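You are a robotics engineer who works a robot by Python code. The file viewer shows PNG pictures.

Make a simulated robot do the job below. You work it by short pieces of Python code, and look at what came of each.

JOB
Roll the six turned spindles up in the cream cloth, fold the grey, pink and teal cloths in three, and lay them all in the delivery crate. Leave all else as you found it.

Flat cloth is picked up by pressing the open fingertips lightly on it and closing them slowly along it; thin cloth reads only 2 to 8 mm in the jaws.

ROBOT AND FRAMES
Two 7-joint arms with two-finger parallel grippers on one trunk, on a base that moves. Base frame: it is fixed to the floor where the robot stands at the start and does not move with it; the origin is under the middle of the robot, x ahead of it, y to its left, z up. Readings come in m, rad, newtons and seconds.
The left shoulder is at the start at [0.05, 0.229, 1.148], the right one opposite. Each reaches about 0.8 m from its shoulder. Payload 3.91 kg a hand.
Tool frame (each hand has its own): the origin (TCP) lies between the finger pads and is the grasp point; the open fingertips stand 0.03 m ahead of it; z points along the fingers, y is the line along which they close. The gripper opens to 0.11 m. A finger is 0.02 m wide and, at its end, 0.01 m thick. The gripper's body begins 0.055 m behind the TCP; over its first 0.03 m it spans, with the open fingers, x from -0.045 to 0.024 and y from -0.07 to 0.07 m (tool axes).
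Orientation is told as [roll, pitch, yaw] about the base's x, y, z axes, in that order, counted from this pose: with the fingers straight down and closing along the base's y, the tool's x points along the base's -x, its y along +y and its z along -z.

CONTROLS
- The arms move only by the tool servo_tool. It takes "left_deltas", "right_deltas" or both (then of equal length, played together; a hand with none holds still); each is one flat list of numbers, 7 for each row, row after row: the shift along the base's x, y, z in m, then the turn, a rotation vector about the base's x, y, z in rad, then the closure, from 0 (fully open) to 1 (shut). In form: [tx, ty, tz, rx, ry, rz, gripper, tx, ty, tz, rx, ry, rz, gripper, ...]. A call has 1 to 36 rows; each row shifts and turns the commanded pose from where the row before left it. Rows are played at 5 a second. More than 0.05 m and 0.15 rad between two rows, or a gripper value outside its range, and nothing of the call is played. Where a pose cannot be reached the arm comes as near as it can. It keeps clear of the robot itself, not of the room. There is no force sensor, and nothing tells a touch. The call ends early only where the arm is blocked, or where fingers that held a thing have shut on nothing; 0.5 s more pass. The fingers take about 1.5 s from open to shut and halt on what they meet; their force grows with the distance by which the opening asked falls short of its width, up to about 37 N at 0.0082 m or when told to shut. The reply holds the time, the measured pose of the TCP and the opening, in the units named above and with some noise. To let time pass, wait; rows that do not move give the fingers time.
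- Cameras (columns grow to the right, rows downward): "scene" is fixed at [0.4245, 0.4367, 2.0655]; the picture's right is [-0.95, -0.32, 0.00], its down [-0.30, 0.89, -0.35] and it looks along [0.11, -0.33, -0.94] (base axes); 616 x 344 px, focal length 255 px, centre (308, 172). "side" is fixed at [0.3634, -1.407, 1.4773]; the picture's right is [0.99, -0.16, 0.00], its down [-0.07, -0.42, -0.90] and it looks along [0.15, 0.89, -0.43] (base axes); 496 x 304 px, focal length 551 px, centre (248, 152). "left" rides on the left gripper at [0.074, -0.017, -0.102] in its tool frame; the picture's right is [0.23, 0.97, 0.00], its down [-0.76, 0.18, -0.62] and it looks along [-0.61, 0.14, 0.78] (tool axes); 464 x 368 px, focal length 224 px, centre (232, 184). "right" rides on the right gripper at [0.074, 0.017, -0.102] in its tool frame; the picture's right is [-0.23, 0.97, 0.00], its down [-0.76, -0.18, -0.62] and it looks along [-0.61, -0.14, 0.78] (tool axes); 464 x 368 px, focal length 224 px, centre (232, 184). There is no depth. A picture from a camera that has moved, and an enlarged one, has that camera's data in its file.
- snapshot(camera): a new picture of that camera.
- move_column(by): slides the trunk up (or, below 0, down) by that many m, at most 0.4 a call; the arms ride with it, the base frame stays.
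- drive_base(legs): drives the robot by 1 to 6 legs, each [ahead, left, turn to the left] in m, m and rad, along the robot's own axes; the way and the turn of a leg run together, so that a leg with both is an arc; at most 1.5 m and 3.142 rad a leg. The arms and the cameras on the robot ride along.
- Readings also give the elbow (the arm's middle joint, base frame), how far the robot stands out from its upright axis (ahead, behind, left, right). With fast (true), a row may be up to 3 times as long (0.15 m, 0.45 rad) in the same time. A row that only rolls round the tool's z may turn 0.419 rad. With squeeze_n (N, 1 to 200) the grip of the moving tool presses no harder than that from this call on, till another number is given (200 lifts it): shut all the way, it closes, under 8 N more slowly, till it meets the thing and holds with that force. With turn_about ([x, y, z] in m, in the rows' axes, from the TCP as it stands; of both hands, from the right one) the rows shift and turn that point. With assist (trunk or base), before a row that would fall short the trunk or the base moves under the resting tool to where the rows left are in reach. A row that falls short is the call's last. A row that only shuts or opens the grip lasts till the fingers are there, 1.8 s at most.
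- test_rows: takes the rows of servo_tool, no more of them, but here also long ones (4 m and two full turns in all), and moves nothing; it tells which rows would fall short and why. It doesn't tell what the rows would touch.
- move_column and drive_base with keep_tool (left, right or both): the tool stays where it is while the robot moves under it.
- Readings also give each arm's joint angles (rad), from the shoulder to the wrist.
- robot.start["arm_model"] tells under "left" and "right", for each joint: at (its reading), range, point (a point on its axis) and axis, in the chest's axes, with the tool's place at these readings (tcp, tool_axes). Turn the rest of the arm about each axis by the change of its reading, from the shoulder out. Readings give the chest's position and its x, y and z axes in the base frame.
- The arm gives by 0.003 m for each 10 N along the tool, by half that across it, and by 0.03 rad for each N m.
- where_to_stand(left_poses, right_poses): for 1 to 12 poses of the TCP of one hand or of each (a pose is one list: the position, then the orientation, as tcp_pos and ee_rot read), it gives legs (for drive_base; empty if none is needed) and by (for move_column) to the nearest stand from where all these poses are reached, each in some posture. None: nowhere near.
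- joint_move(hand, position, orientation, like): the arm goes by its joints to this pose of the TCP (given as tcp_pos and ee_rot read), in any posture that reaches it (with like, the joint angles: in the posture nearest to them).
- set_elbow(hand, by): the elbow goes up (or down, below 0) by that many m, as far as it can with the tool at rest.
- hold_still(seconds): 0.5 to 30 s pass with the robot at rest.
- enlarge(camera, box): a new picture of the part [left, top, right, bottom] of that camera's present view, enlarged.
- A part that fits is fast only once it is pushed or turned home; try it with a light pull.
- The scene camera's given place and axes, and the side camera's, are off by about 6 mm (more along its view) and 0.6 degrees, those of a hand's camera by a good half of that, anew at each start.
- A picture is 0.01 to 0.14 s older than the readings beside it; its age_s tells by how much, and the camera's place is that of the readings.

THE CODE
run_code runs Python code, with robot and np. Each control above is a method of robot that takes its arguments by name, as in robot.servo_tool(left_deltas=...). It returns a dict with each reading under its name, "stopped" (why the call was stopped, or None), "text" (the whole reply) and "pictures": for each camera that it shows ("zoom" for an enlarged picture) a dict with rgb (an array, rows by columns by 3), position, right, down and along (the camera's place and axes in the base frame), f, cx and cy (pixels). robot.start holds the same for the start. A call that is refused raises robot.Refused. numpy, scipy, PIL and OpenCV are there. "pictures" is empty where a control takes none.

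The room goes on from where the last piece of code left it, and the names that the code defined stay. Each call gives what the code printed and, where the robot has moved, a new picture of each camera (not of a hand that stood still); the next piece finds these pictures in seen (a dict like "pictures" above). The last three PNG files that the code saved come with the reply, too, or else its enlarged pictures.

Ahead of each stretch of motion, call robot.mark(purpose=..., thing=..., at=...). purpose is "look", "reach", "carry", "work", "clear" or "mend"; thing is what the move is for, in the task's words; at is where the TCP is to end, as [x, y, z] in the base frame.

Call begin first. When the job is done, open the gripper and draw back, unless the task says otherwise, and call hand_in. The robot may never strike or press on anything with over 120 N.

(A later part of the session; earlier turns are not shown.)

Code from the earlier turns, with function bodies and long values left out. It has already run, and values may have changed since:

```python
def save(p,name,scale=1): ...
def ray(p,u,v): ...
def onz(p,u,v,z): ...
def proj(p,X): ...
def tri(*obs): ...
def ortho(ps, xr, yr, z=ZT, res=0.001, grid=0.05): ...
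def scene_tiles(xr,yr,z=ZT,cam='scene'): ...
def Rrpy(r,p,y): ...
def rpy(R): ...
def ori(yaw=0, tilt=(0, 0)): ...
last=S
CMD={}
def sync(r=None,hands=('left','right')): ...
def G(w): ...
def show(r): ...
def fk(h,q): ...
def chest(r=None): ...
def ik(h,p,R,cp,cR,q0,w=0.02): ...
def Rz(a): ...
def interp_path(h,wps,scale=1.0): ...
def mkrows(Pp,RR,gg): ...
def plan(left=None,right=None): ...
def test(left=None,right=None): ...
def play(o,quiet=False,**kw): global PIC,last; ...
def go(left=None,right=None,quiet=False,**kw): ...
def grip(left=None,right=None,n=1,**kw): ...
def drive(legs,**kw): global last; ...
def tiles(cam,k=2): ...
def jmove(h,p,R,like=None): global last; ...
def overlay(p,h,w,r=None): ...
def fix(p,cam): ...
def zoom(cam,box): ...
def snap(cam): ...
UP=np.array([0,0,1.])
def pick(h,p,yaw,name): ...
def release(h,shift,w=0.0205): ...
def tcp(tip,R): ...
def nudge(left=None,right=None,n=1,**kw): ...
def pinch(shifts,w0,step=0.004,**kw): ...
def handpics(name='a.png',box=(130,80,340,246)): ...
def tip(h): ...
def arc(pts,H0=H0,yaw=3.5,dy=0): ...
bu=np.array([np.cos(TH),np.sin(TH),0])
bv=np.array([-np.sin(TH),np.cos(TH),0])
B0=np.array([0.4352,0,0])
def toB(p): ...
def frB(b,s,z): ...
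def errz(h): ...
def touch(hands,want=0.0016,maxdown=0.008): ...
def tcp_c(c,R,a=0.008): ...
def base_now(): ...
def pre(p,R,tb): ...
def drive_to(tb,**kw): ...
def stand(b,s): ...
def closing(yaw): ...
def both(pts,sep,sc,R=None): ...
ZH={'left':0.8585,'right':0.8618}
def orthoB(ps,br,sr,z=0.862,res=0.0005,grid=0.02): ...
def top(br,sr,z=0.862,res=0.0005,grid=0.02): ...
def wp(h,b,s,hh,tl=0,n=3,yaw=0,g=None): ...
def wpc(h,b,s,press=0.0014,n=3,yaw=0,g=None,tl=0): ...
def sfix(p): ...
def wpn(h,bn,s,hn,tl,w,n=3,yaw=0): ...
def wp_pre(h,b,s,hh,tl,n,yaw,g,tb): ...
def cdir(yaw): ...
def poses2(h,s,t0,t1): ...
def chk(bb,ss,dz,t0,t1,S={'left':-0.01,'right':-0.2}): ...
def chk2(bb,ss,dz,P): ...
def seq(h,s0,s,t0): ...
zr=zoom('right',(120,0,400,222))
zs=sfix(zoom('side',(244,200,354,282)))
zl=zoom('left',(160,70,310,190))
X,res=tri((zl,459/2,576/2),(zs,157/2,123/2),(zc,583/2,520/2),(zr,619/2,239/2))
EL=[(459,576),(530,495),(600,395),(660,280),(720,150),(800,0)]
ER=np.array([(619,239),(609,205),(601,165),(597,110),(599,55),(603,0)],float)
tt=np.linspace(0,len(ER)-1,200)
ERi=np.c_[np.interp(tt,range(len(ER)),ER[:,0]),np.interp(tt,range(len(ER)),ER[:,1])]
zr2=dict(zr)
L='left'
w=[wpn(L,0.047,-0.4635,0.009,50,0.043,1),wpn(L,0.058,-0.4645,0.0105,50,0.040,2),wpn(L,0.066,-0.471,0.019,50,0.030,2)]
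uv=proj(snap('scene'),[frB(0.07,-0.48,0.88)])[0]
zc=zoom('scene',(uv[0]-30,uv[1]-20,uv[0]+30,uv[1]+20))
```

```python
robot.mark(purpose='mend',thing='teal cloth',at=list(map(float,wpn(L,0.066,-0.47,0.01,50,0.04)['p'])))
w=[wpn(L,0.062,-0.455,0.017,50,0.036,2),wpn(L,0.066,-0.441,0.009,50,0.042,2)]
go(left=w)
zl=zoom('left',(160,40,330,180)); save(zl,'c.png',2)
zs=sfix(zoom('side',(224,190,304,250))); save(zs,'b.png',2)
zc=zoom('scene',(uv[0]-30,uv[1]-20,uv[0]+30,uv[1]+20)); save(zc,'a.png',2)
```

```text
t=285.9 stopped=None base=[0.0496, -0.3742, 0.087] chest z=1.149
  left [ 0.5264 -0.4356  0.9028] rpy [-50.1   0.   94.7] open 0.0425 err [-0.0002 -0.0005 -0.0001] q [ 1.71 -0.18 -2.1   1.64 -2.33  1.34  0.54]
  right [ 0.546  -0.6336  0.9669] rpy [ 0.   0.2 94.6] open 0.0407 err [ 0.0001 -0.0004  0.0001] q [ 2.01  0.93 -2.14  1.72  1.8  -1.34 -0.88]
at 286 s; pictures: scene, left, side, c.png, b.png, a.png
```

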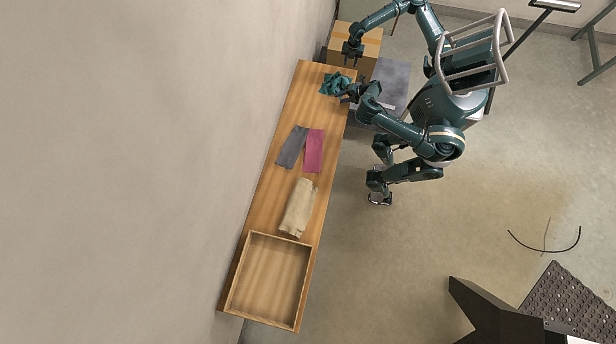

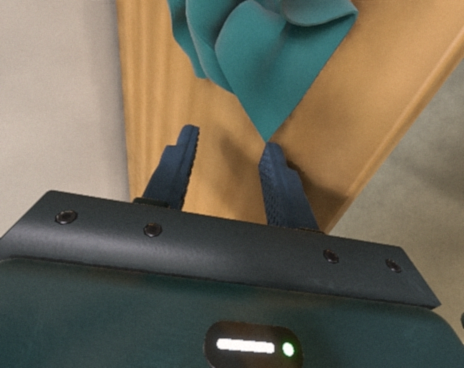

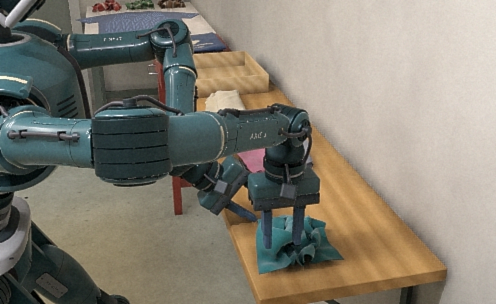

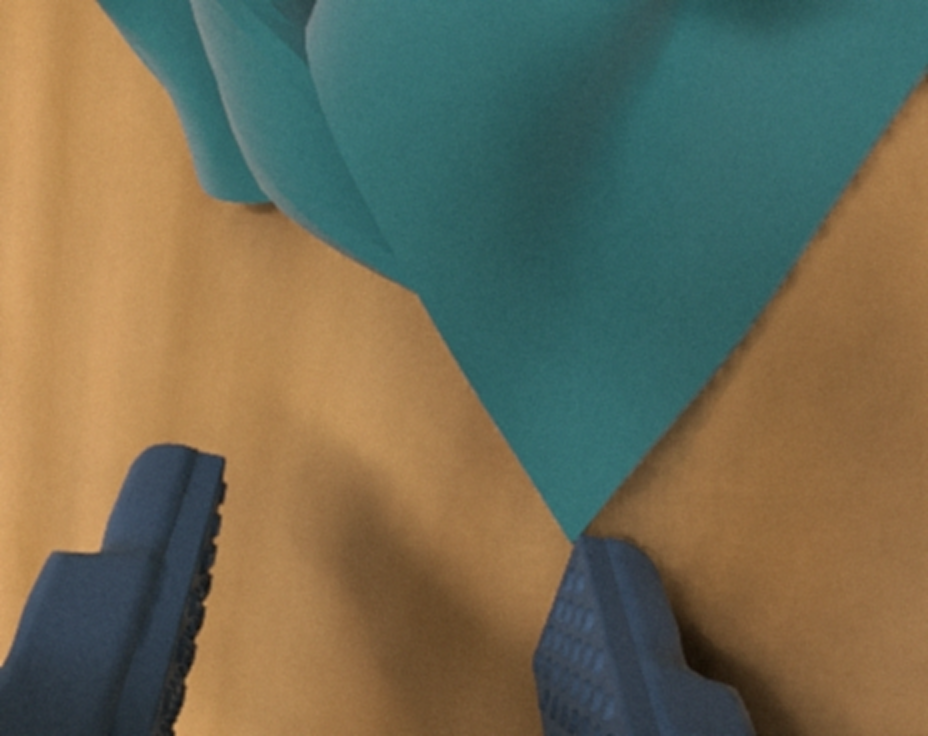

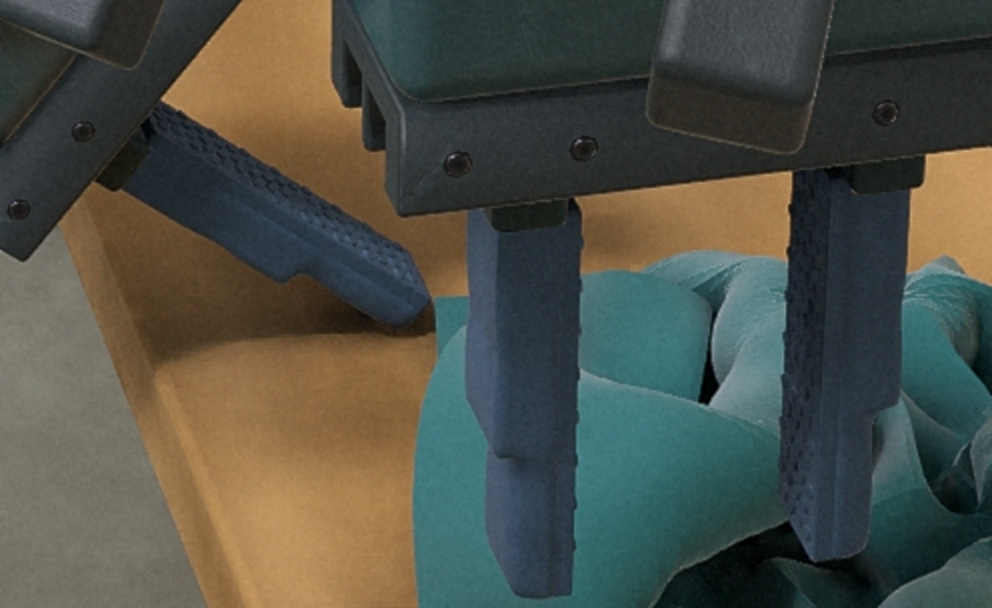

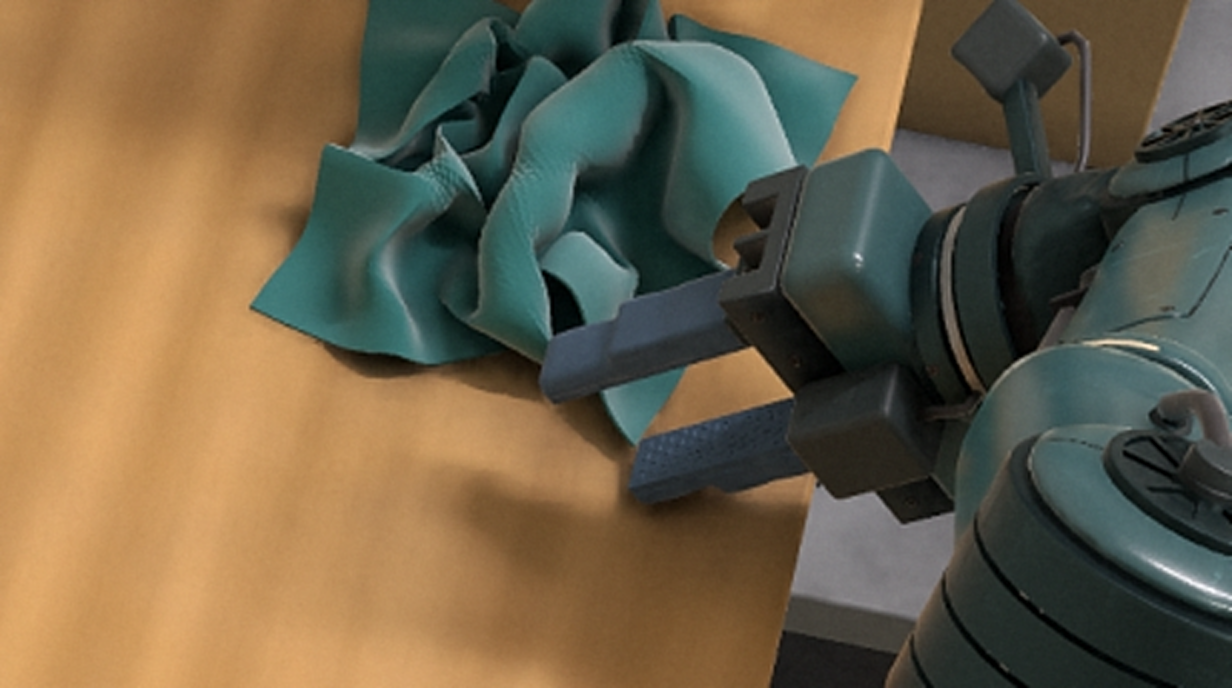

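```python
robot.mark(purpose='work',thing='teal cloth',at=list(map(float,wpc(L,0.068,-0.484)['p'])))
w=[wpn(L,0.060,-0.437,0.03,42,0.03,2),wp(L,0.066,-0.468,0.04,12,4,0,G(0.004)),wp(L,0.069,-0.482,0.015,2,2,0,G(0.004)),wpc(L,0.069,-0.482,n=2,g=G(0.004))]
wr=[wp('right',0.05,-0.655,0.07,0,6,0,G(0.004))]
t=test(left=w,right=wr)
if 'every row' in t['text']:
    go(left=w,right=wr)
    touch(['left'],want=0.0014,maxdown=0.004)
    save(zoom('left',(140,20,340,180)),'a.png',2)
```

```text
10 rows: every row is in reach
t=288.4 stopped=None base=[0.0496, -0.3742, 0.087] chest z=1.149
  left [ 0.5419 -0.4759  0.889 ] rpy [ 0.  -0.2 94.7] open 0.0 err [-0.0004 -0.0009  0.001 ] q [ 1.51 -0.3  -1.76  0.83 -1.5   1.41 -0.44]
  right [ 0.5371 -0.6496  0.9619] rpy [-0.1  0.2 94.6] open 0.004 err [-0.     -0.0006  0.0001] q [ 2.01  0.99 -2.14  1.75  1.77 -1.34 -0.9 ]
left give 0.0010 lowest tip z 0.8590 at [ 0.5419 -0.4758]
at 288 s; pictures: scene, right, left, side, a.png
```

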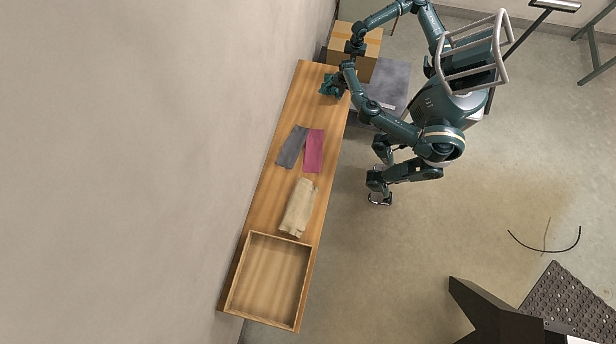

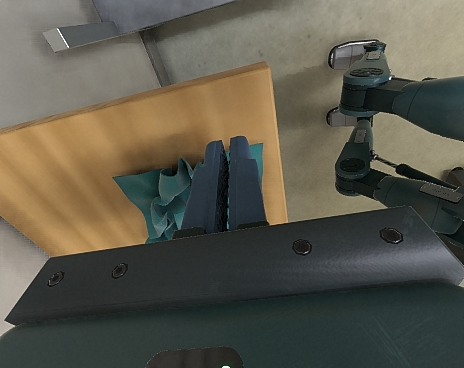

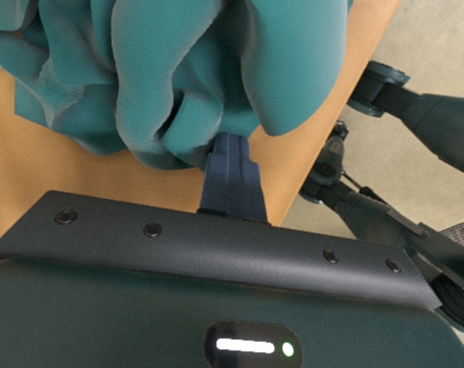

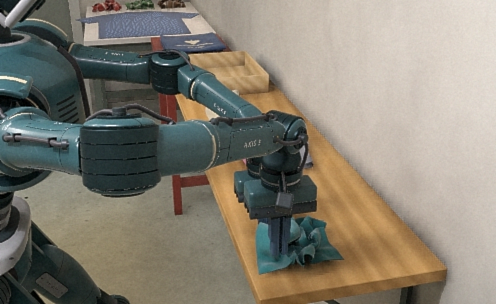

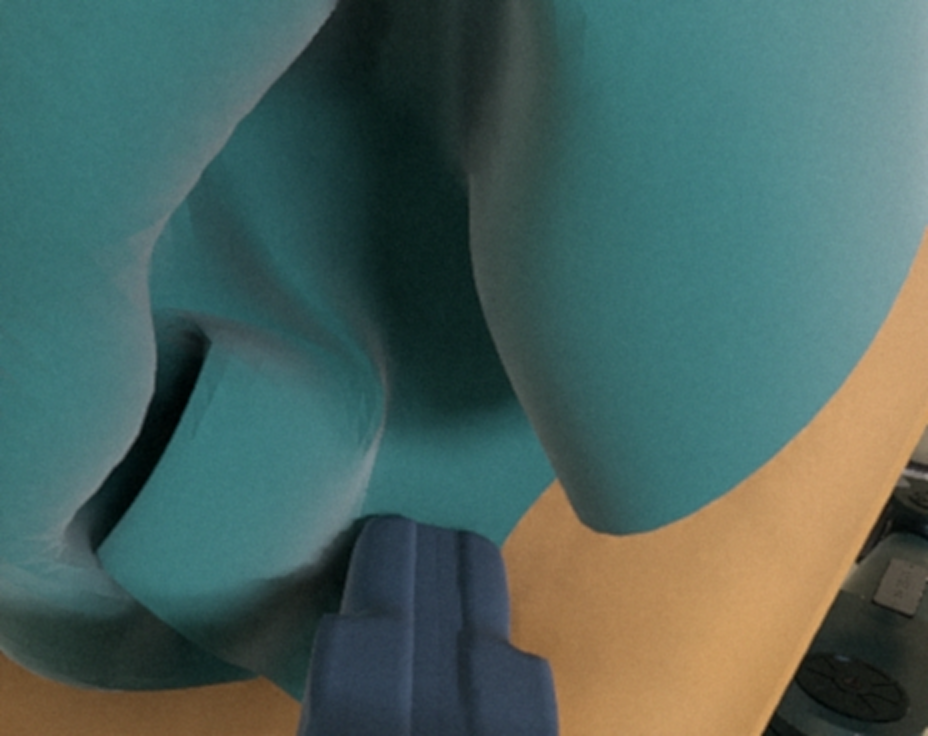

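```python
d=(0.003-0.069)*bu+(-0.408+0.482)*bv
robot.mark(purpose='work',thing='teal cloth',at=list(map(float,CMD[L]['p']+d)))
nudge(left=[0,0,-0.0005],quiet=True) if False else None
go(left=[dict(p=CMD[L]['p']+d-[0,0,0.0005],n=7)])
save(snap('left'),'a.png',2); save(top((-0.04,0.24),(-0.70,-0.34),res=0.0004),'c.png'); save(zoom('side',(224,190,344,282)),'b.png',2)
```

```text
t=290.3 stopped=None base=[0.0496, -0.3742, 0.087] chest z=1.149
  left [ 0.4707 -0.4075  0.8893] rpy [-0.1  0.2 94.7] open 0.004 err [ 0.0001 -0.001   0.0018] q [ 1.57  0.04 -1.79  1.48 -1.55  1.35 -0.13]
  right [ 0.5371 -0.6497  0.9618] rpy [-0.1  0.1 94.6] open 0.004 err [-0.     -0.0007  0.    ] q [ 2.01  0.99 -2.14  1.75  1.77 -1.34 -0.9 ]
at 291 s; pictures: scene, left, side, a.png, c.png, b.png
```

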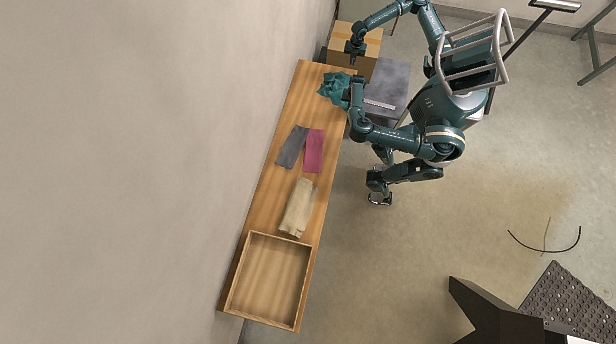

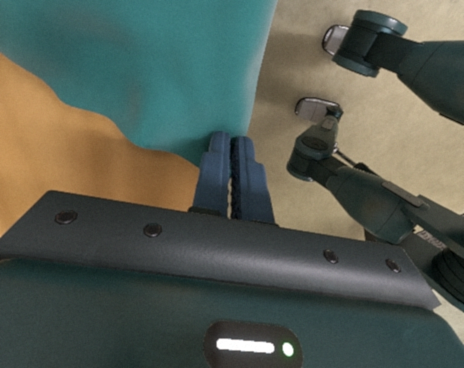

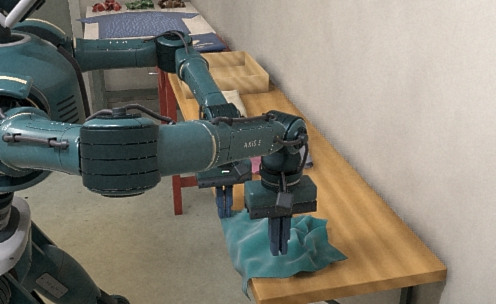

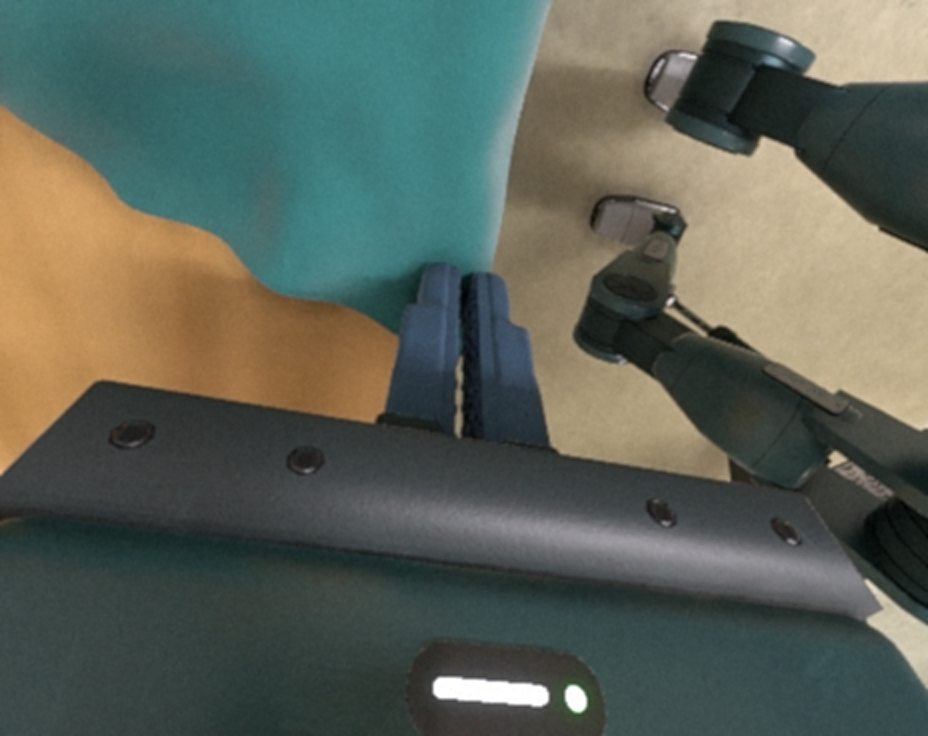

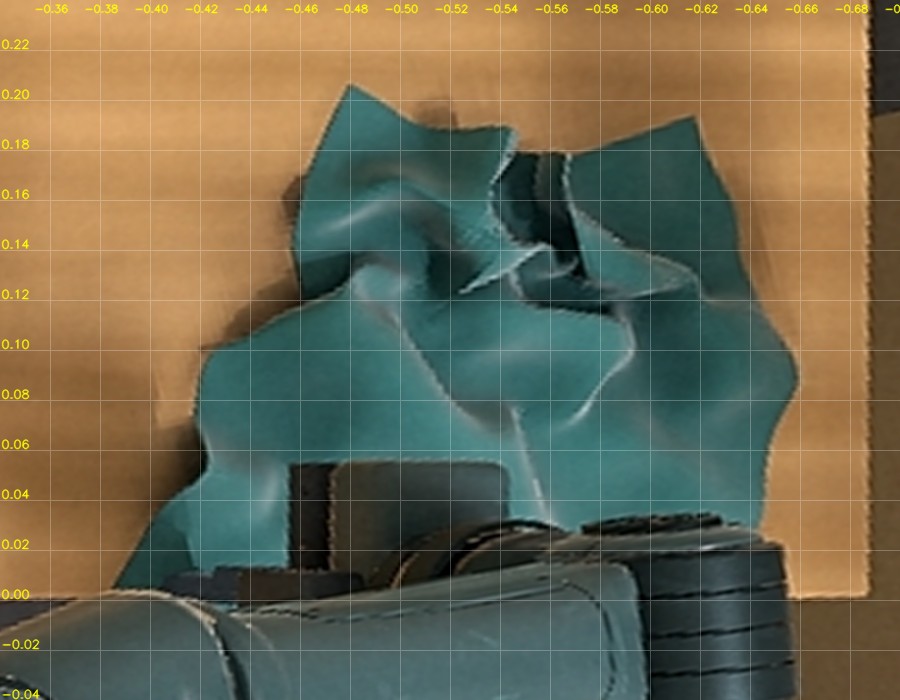

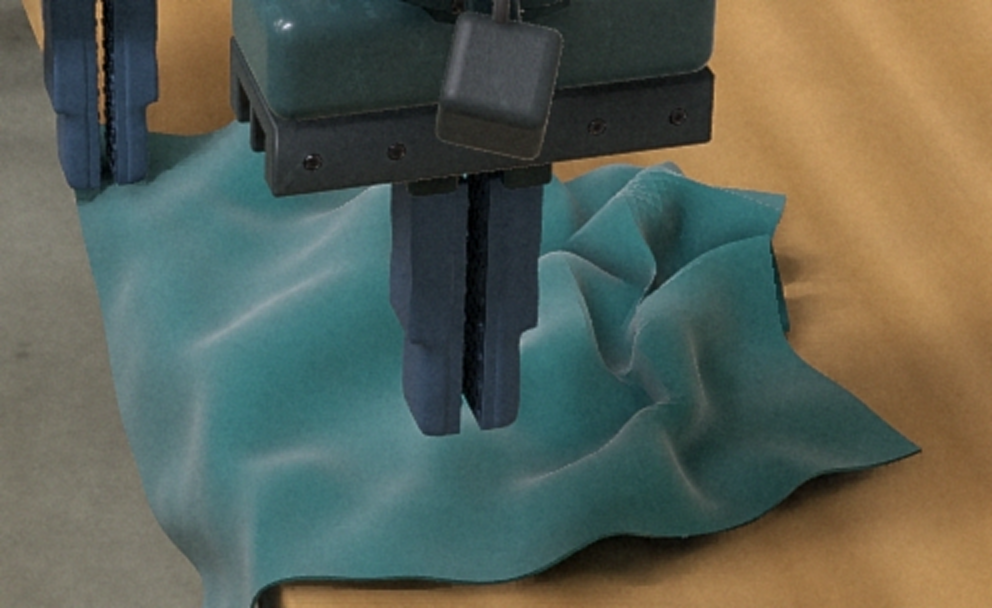

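```python
zs=sfix(zoom('side',(210,230,310,304))); save(zs,'a.png',2)
zr=zoom('right',(200,110,340,230)); save(zr,'b.png',2)
save(orthoB(tiles('left'),(-0.06,0.10),(-0.52,-0.36),z=0.860,res=0.0003,grid=0.02),'c.png')
```

```text
at 293 s; pictures: a.png, b.png, c.png
```

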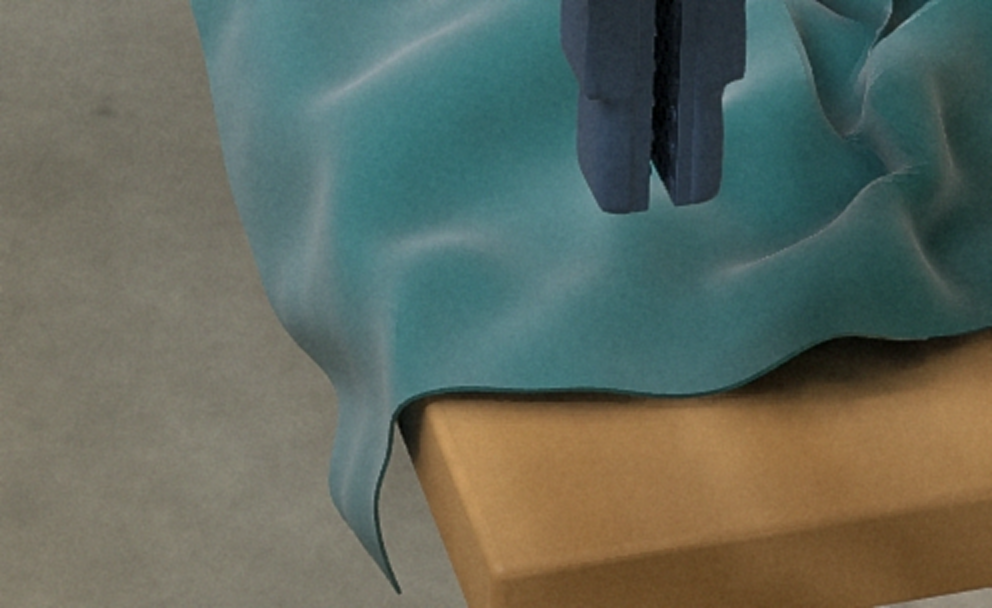

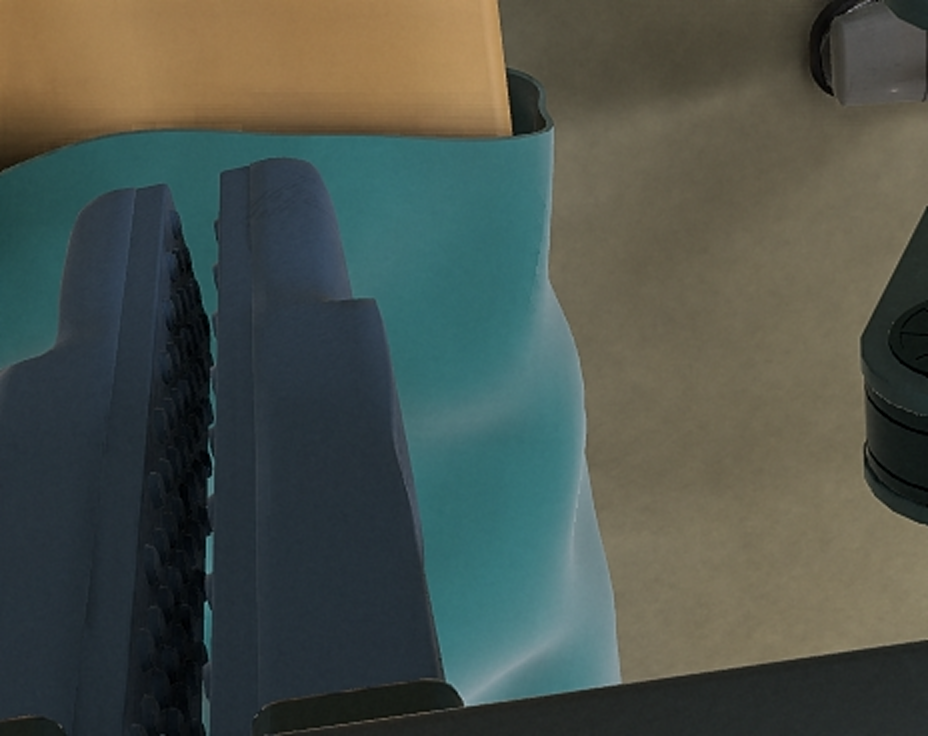

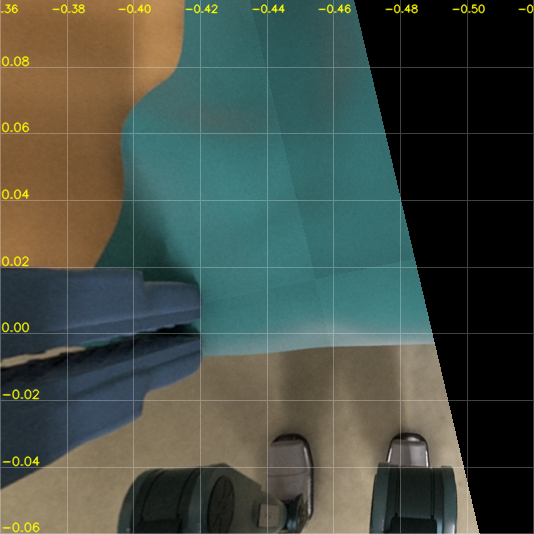

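```python
def onb(p,u,v,b):
    o,d=ray(p,u,v); ob=(o-B0)@bu; return toB(o+d*(b-ob)/(d@bu))
print('bench corner',toB(onz(zs,497/2,578/2,0.862)),'right edge on top',[toB(onz(zs,u/2,v/2,0.864)).round(3) for u,v in ((440,391),(560,391),(690,396))])
def ons(p,u,v,s):
    o,d=ray(p,u,v); ob=(o-B0)@bv; return toB(o+d*(s-ob)/(d@bv))
for u,v in ((399,593),(377,505),(396,418)):
    print((u,v),ons(zs,u/2,v/2,-0.635)-[0,0,0.862])
print([toB(onz(zr,u/2,v/2,0.864)).round(3) for u,v in ((512,137),(400,137),(150,130),(552,130),(548,280),(582,400),(620,680))])
X,res=tri((zs,377/2,505/2),(zr,540/2,95/2)); print(toB(X),res)
```

```text
bench corner [ 0.009  -0.6868  0.862 ] right edge on top [array([ 0.012, -0.627,  0.864]), array([ 0.037, -0.633,  0.864]), array([ 0.064, -0.642,  0.864])]
(399, 593) [ 0.0009 -0.635  -0.0446]
(377, 505) [-0.004  -0.635  -0.0196]
(396, 418) [ 0.0003 -0.635   0.0029]
[array([ 0.01 , -0.628,  0.864]), array([ 0.027, -0.632,  0.864]), array([ 0.065, -0.642,  0.864]), array([ 0.004, -0.628,  0.864]), array([ 0.007, -0.601,  0.864]), array([ 0.003, -0.574,  0.864]), array([ 0.   , -0.497,  0.864])]
[ 0.0004 -0.6159  0.8266] [0.0001, 0.0001]
at 293 s; pictures: none, as the robot has not moved
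```

```python
Rr='right'
robot.mark(purpose='work',thing='teal cloth',at=list(map(float,wpc(Rr,0.068,-0.617)['p'])))
go(right=[wp(Rr,0.027,-0.618,0.025,0,3),wpc(Rr,0.024,-0.613,n=3)],quiet=True)
touch(['right'],want=0.0014,maxdown=0.004)
go(right=[dict(p=CMD[Rr]['p']+0.042*bu-0.005*bv,n=5)])
zs=sfix(zoom('side',(210,220,320,304))); save(zs,'a.png',2)
save(np.hstack([snap('left')['rgb'],snap('right')['rgb']]),'b.png',1.5)
```

```text
right give 0.0019 lowest tip z 0.8635 at [ 0.5081 -0.6098]
t=296.0 stopped=None base=[0.0496, -0.3742, 0.087] chest z=1.149
  left [ 0.4705 -0.4073  0.8893] rpy [ 0.   0.1 94.7] open 0.004 err [-0.0001 -0.0008  0.0018] q [ 1.57  0.04 -1.79  1.48 -1.55  1.35 -0.13]
  right [ 0.5498 -0.6106  0.8938] rpy [ 0.   0.2 94.6] open 0.004 err [-0.0003  0.0002  0.0022] q [ 1.8   0.87 -2.09  1.68  1.68 -1.21 -0.81]
at 296 s; pictures: scene, right, side, a.png, b.png
```

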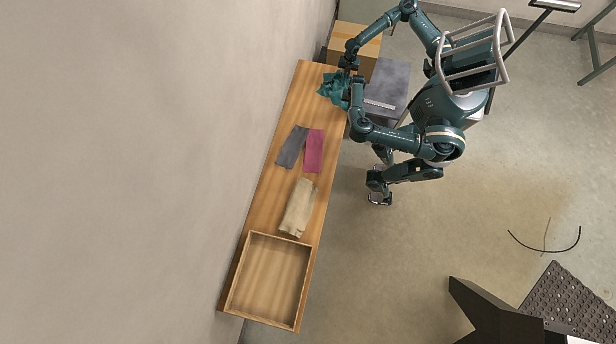

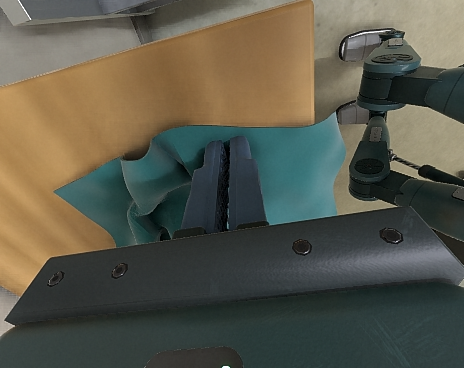

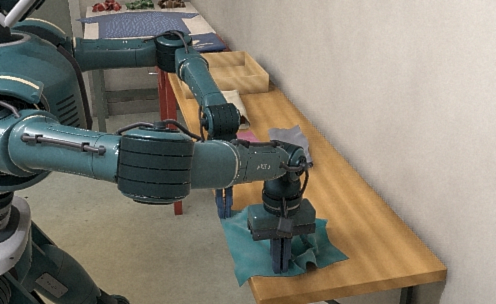

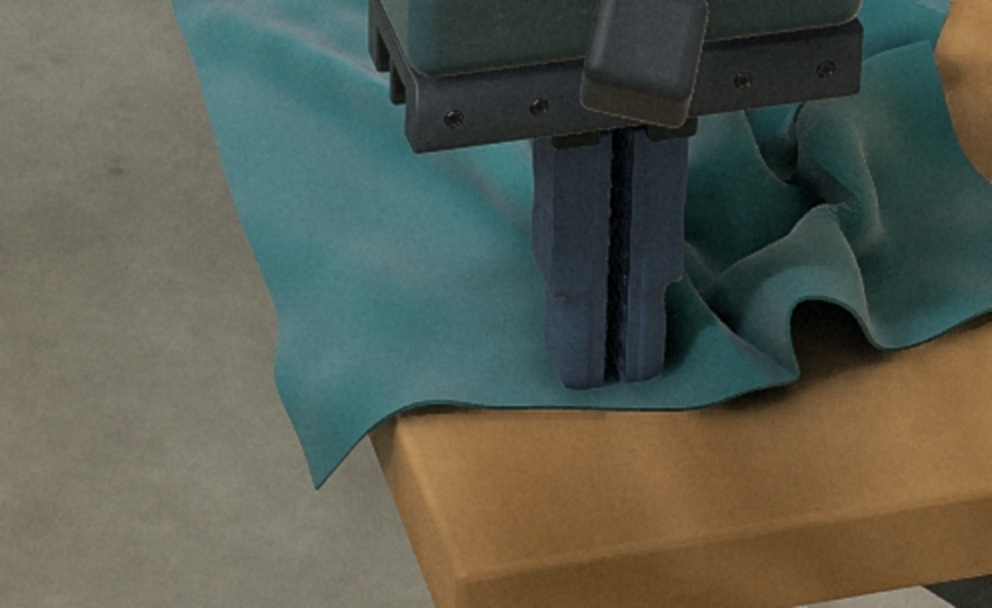

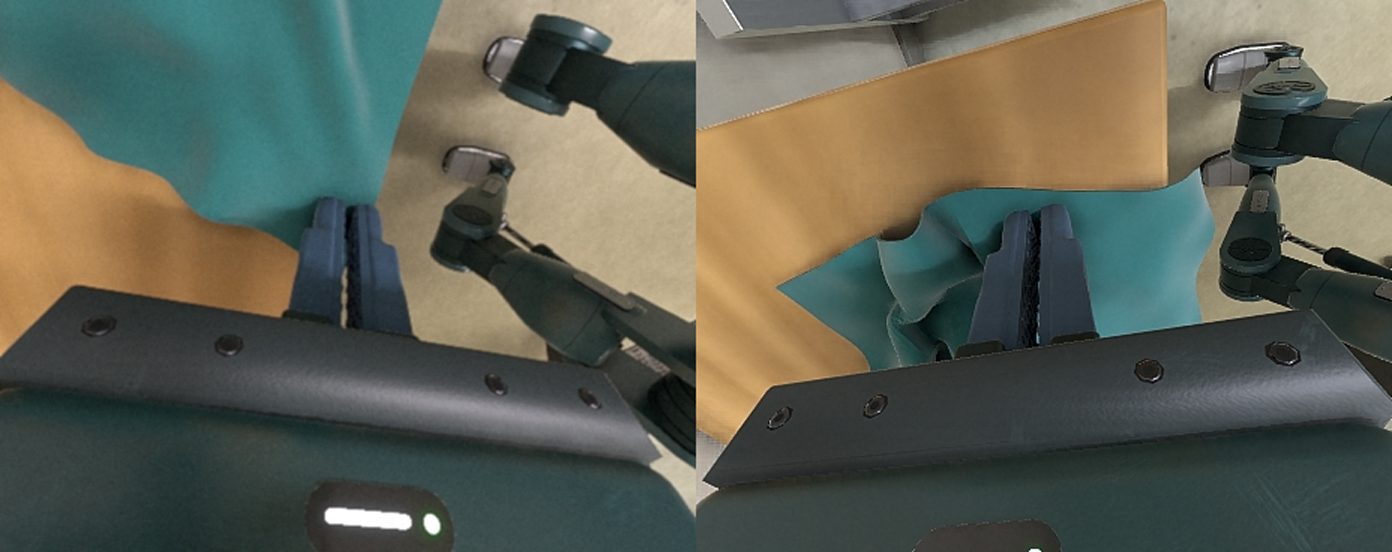

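```python
zr=zoom('right',(280,90,380,220)); save(zr,'a.png',2)
pr=snap('right')
X,res=tri((zs,317/2,489/2),(pr,336,112.5)); print(toB(X)-[0,0,ZH['right']],res)
print('edge right cam',toB(onz(pr,314,60,ZH['right'])))
save(np.hstack([orthoB(tiles('left'),(-0.05,0.08),(-0.52,-0.36),z=ZH['left'],res=0.0003,grid=0.01),orthoB(tiles('right'),(-0.05,0.08),(-0.68,-0.52),z=ZH['right'],res=0.0003,grid=0.01)]),'b.png')
```

```text
[-0.0105 -0.6192 -0.0212] [0.0007, 0.0007]
edge right cam [ 0.0096 -0.6607  0.8618]
at 296 s; pictures: a.png, b.png
```

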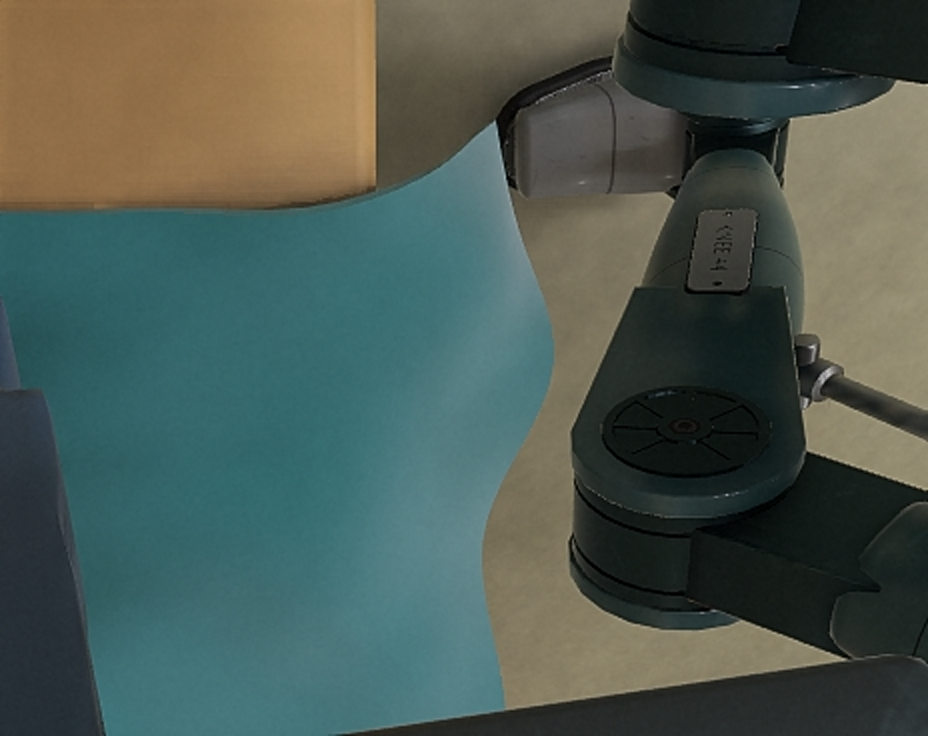

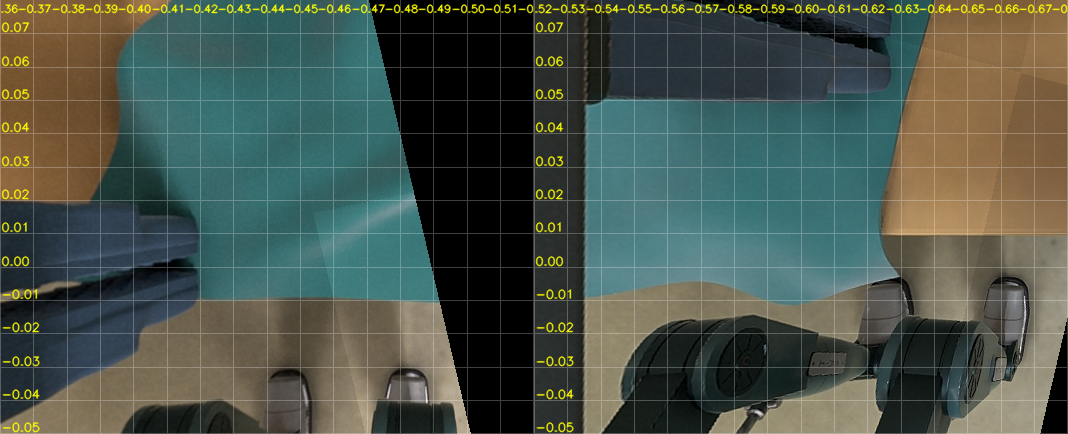

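```python
go(right=[dict(p=CMD[Rr]['p']+0.007*bu,n=2)],quiet=True)
S={'left':-0.405,'right':-0.602}; BE={'left':0.003,'right':0.0096}
robot.mark(purpose='reach',thing='teal cloth',at=list(map(float,wpn(L,BE[L],S[L],0.004,35,0.0)['p'])))
w={}
for h in ('left','right'):
    t=toB(tip(h))
    w[h]=[wp(h,t[0]-0.002,t[1],0.018,3,2,0,G(0.004)),wpn(h,BE[h]-0.032,S[h],0.012,32,0.052,5)]
t=test(**w)
if 'every row' in t['text']:
    go(**w)
    save(np.hstack([orthoB(tiles('left'),(-0.05,0.08),(-0.50,-0.34),z=ZH['left'],res=0.0003,grid=0.01),orthoB(tiles('right'),(-0.05,0.08),(-0.68,-0.52),z=ZH['right'],res=0.0003,grid=0.01)]),'b.png')
    zs=sfix(zoom('side',(200,190,340,304))); save(zs,'a.png',2)
```

```text
7 rows: every row is in reach
t=298.8 stopped=None base=[0.0496, -0.3742, 0.087] chest z=1.149
  left [ 0.4448 -0.4058  0.9098] rpy [-32.1   0.1  94.6] open 0.0515 err [ 0.0002 -0.0003  0.0001] q [ 1.74 -0.02 -1.96  1.91 -2.07  1.36  0.49]
  right [ 0.4676 -0.6018  0.9133] rpy [-31.9   0.   94.5] open 0.0526 err [ 0.0007 -0.0004  0.0003] q [ 1.84  1.22 -2.19  2.4   0.78 -1.1  -0.16]
at 299 s; pictures: scene, right, left, side, b.png, a.png
```

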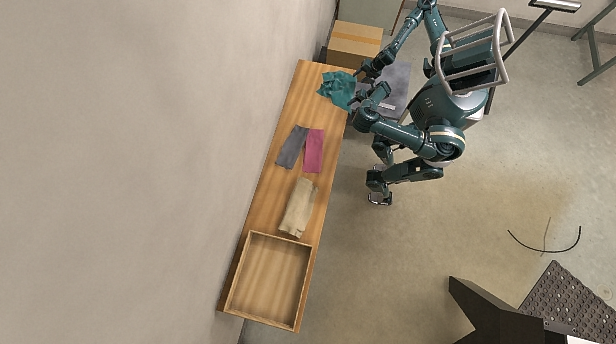

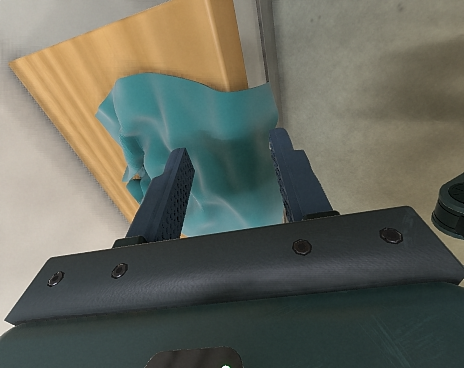

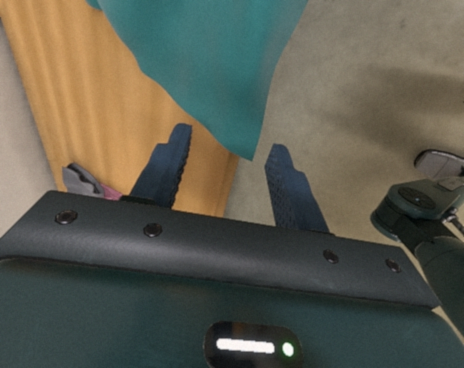

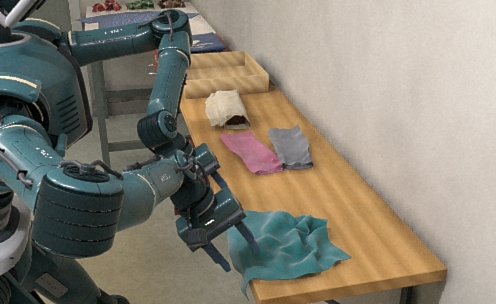

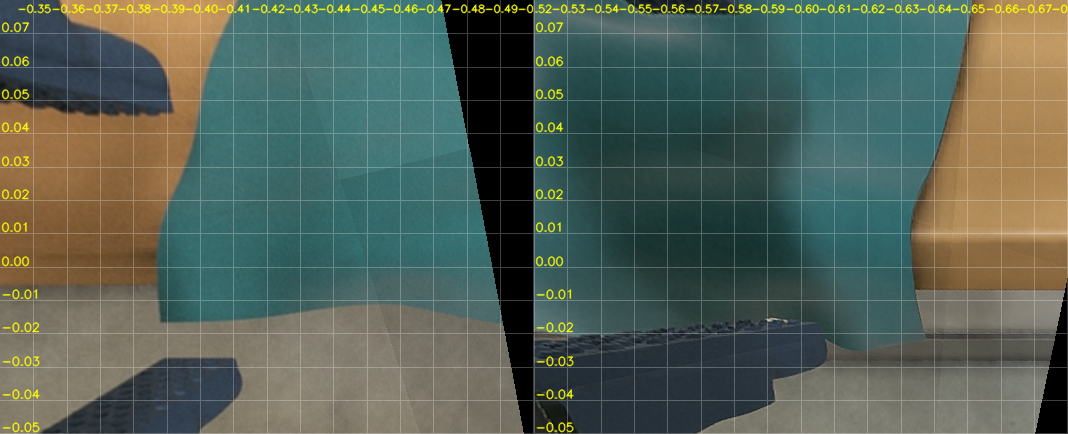

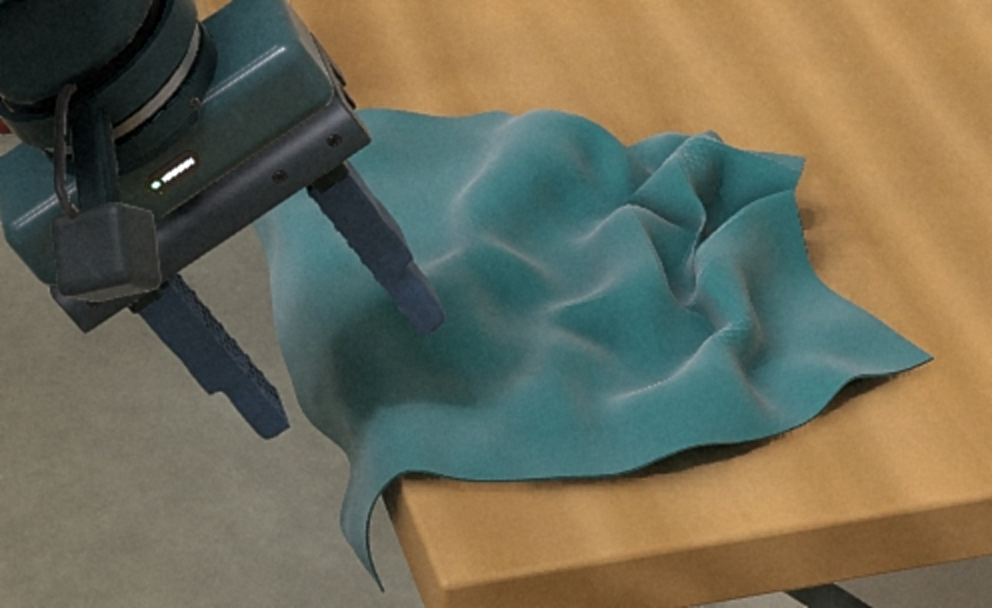

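```python
save(top((-0.04,0.26),(-0.70,-0.34),res=0.0004),'c.png')
print(toB(onz(zs,933/2,358/2,0.864)))
X,res=tri((zs,383/2,591/2),(snap('right'),271,82)); print(toB(X)-[0,0,ZH['right']],res)
```

```text
[ 0.2072 -0.6119  0.864 ]
[ 0.0051 -0.6199 -0.0551] [0.0008, 0.0008]
at 299 s; pictures: c.png
```

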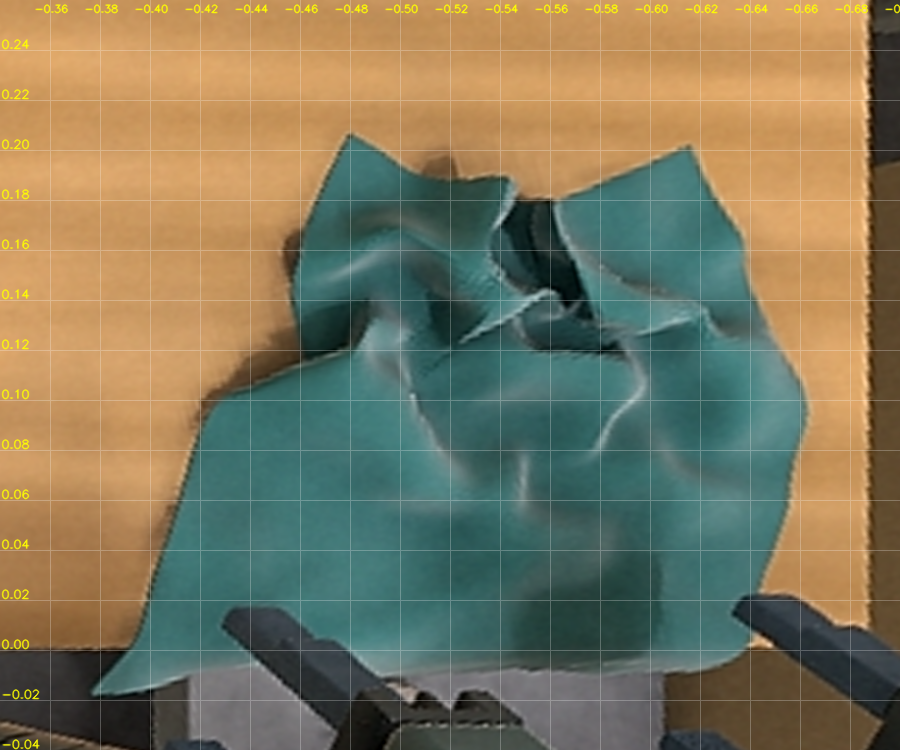

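```python
be=BE[L]=0.004; s=S[L]=-0.402
wl=[wpn(L,be-0.031,s,-0.019,35,0.052,2),wpn(L,be-0.006,s,-0.020,35,0.052,2),wpn(L,be-0.004,s,-0.006,35,0.042,2),wpn(L,be-0.002,s,0.004,35,0.031,2),wpn(L,be+0.002,s,0.007,35,0.018,2),wpn(L,be+0.002,s,0.007,35,0.0,3)]
wr=[wp(Rr,0.06,-0.607,0.055,24,4,0,G(0.03)),wp(Rr,0.175,-0.61,0.035,13,5,0,G(0.004)),wp(Rr,0.19,-0.61,0.0022,12,4,0,G(0.004))]
t=test(left=wl,right=wr)
if 'every row' in t['text']:
    go(left=wl,right=wr,quiet=True)
    grip(left=1.0)
    touch(['right'],want=0.0014,maxdown=0.004)
    handpics('a.png',(130,60,350,246)); save(zoom('side',(200,190,360,304)),'b.png',2)
```

```text
13 rows: every row is in reach
t=302.6 stopped=None base=[0.0496, -0.3742, 0.087] chest z=1.150
  left [ 0.4558 -0.4022  0.8902] rpy [-35.    0.1  94.5] open 0.0086 err [-0.0002 -0.0006  0.0001] q [ 1.7  -0.04 -2.02  1.88 -2.17  1.35  0.52]
  right [ 0.6669 -0.5941  0.8965] rpy [-12.   -0.2  94.6] open 0.0043 err [ 0.     -0.0006  0.0032] q [ 1.68  0.66 -2.    1.27  1.65 -1.08 -0.96]
right give 0.0014 lowest tip z 0.8671 at [ 0.6729 -0.5934]
at 303 s; pictures: scene, right, left, side, a.png, b.png
```

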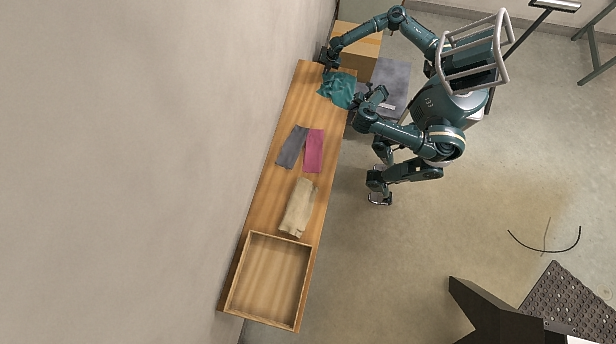

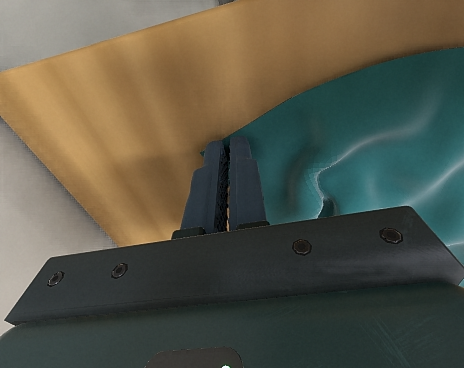

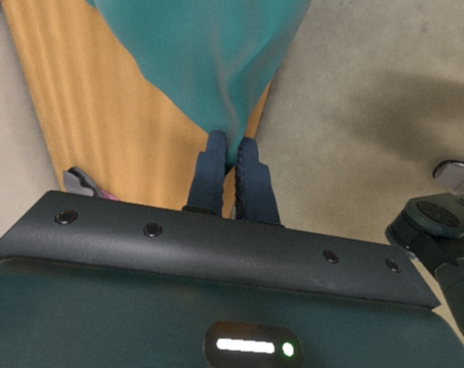

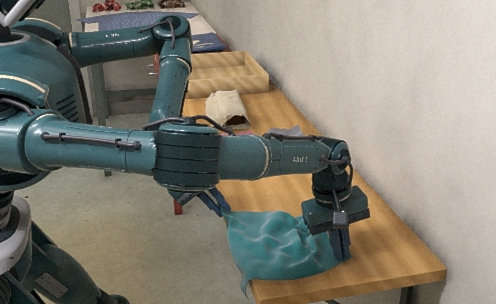

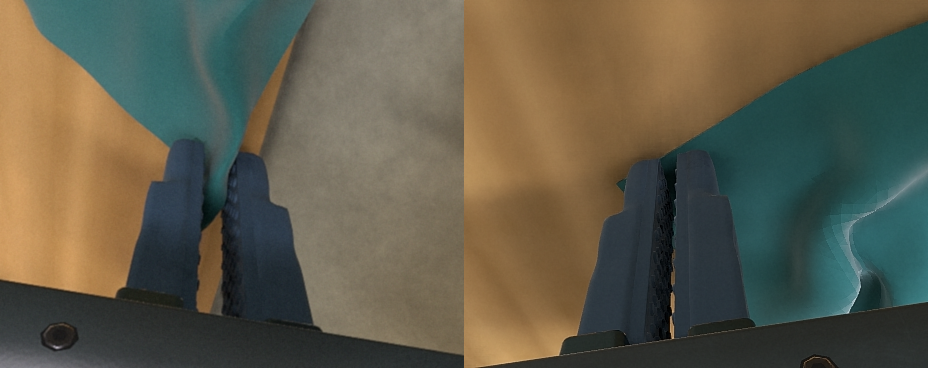

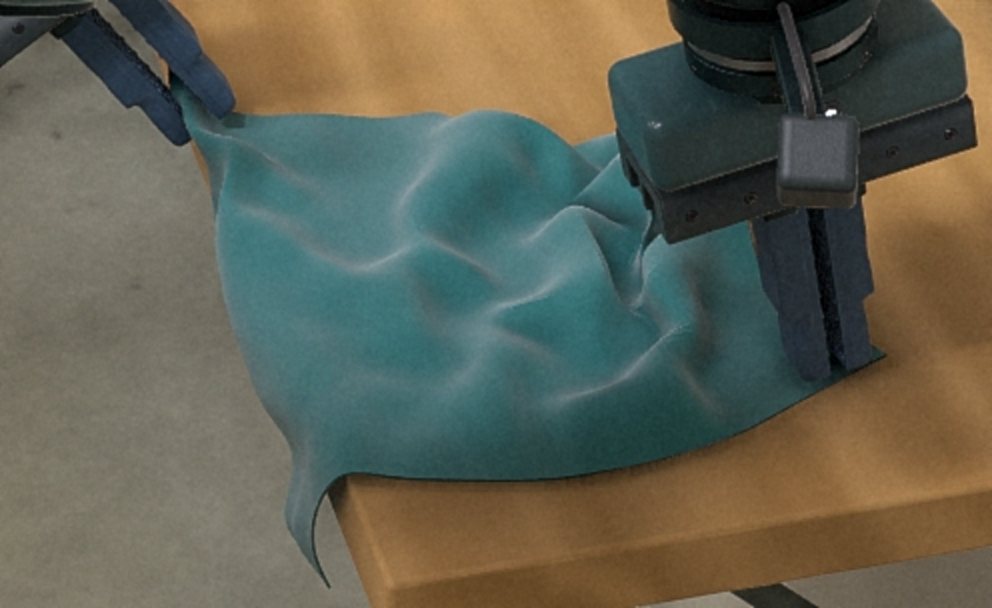

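```python
print(last['left_opening'],CMD[L]['g']); print(last['text'][:900])
save(zoom('left',(195,115,275,195)),'a.png',2); save(zoom('side',(205,185,255,225)),'b.png',2)
```

```text
0.0086 1.0
clock: 303.0
left_tcp_pos: [0.456, -0.4022, 0.8903]
left_ee_rot: [-0.611, 0.002, 1.649]
left_opening: 0.0086
left_joint angles: [1.705, -0.035, -2.023, 1.878, -2.171, 1.349, 0.52]
left_elbow: [0.3891, -0.1459, 1.183]
right_tcp_pos: [0.6668, -0.594, 0.8965]
right_ee_rot: [-0.207, -0.002, 1.651]
right_opening: 0.0043
right_joint angles: [1.684, 0.663, -1.998, 1.272, 1.648, -1.084, -0.96]
right_elbow: [0.3871, -0.7541, 1.1708]
right joints allow a turn about the tool's z of: [4.014, -1.92]
trunk travel left (down, up): [-0.369, 0.134]
robot x, y, heading: [0.0496, -0.3742, 0.087]
stands out: [0.64, 0.3, 0.3, 0.48]
chest position: [0.0488, -0.3753, 1.1498]
chest axes: [[0.9965, 0.0837, 0.0006], [-0.0837, 0.9965, -0.0002], [-0.0006, 0.0001, 1.0]]
at 303 s; pictures: a.png, b.png
```

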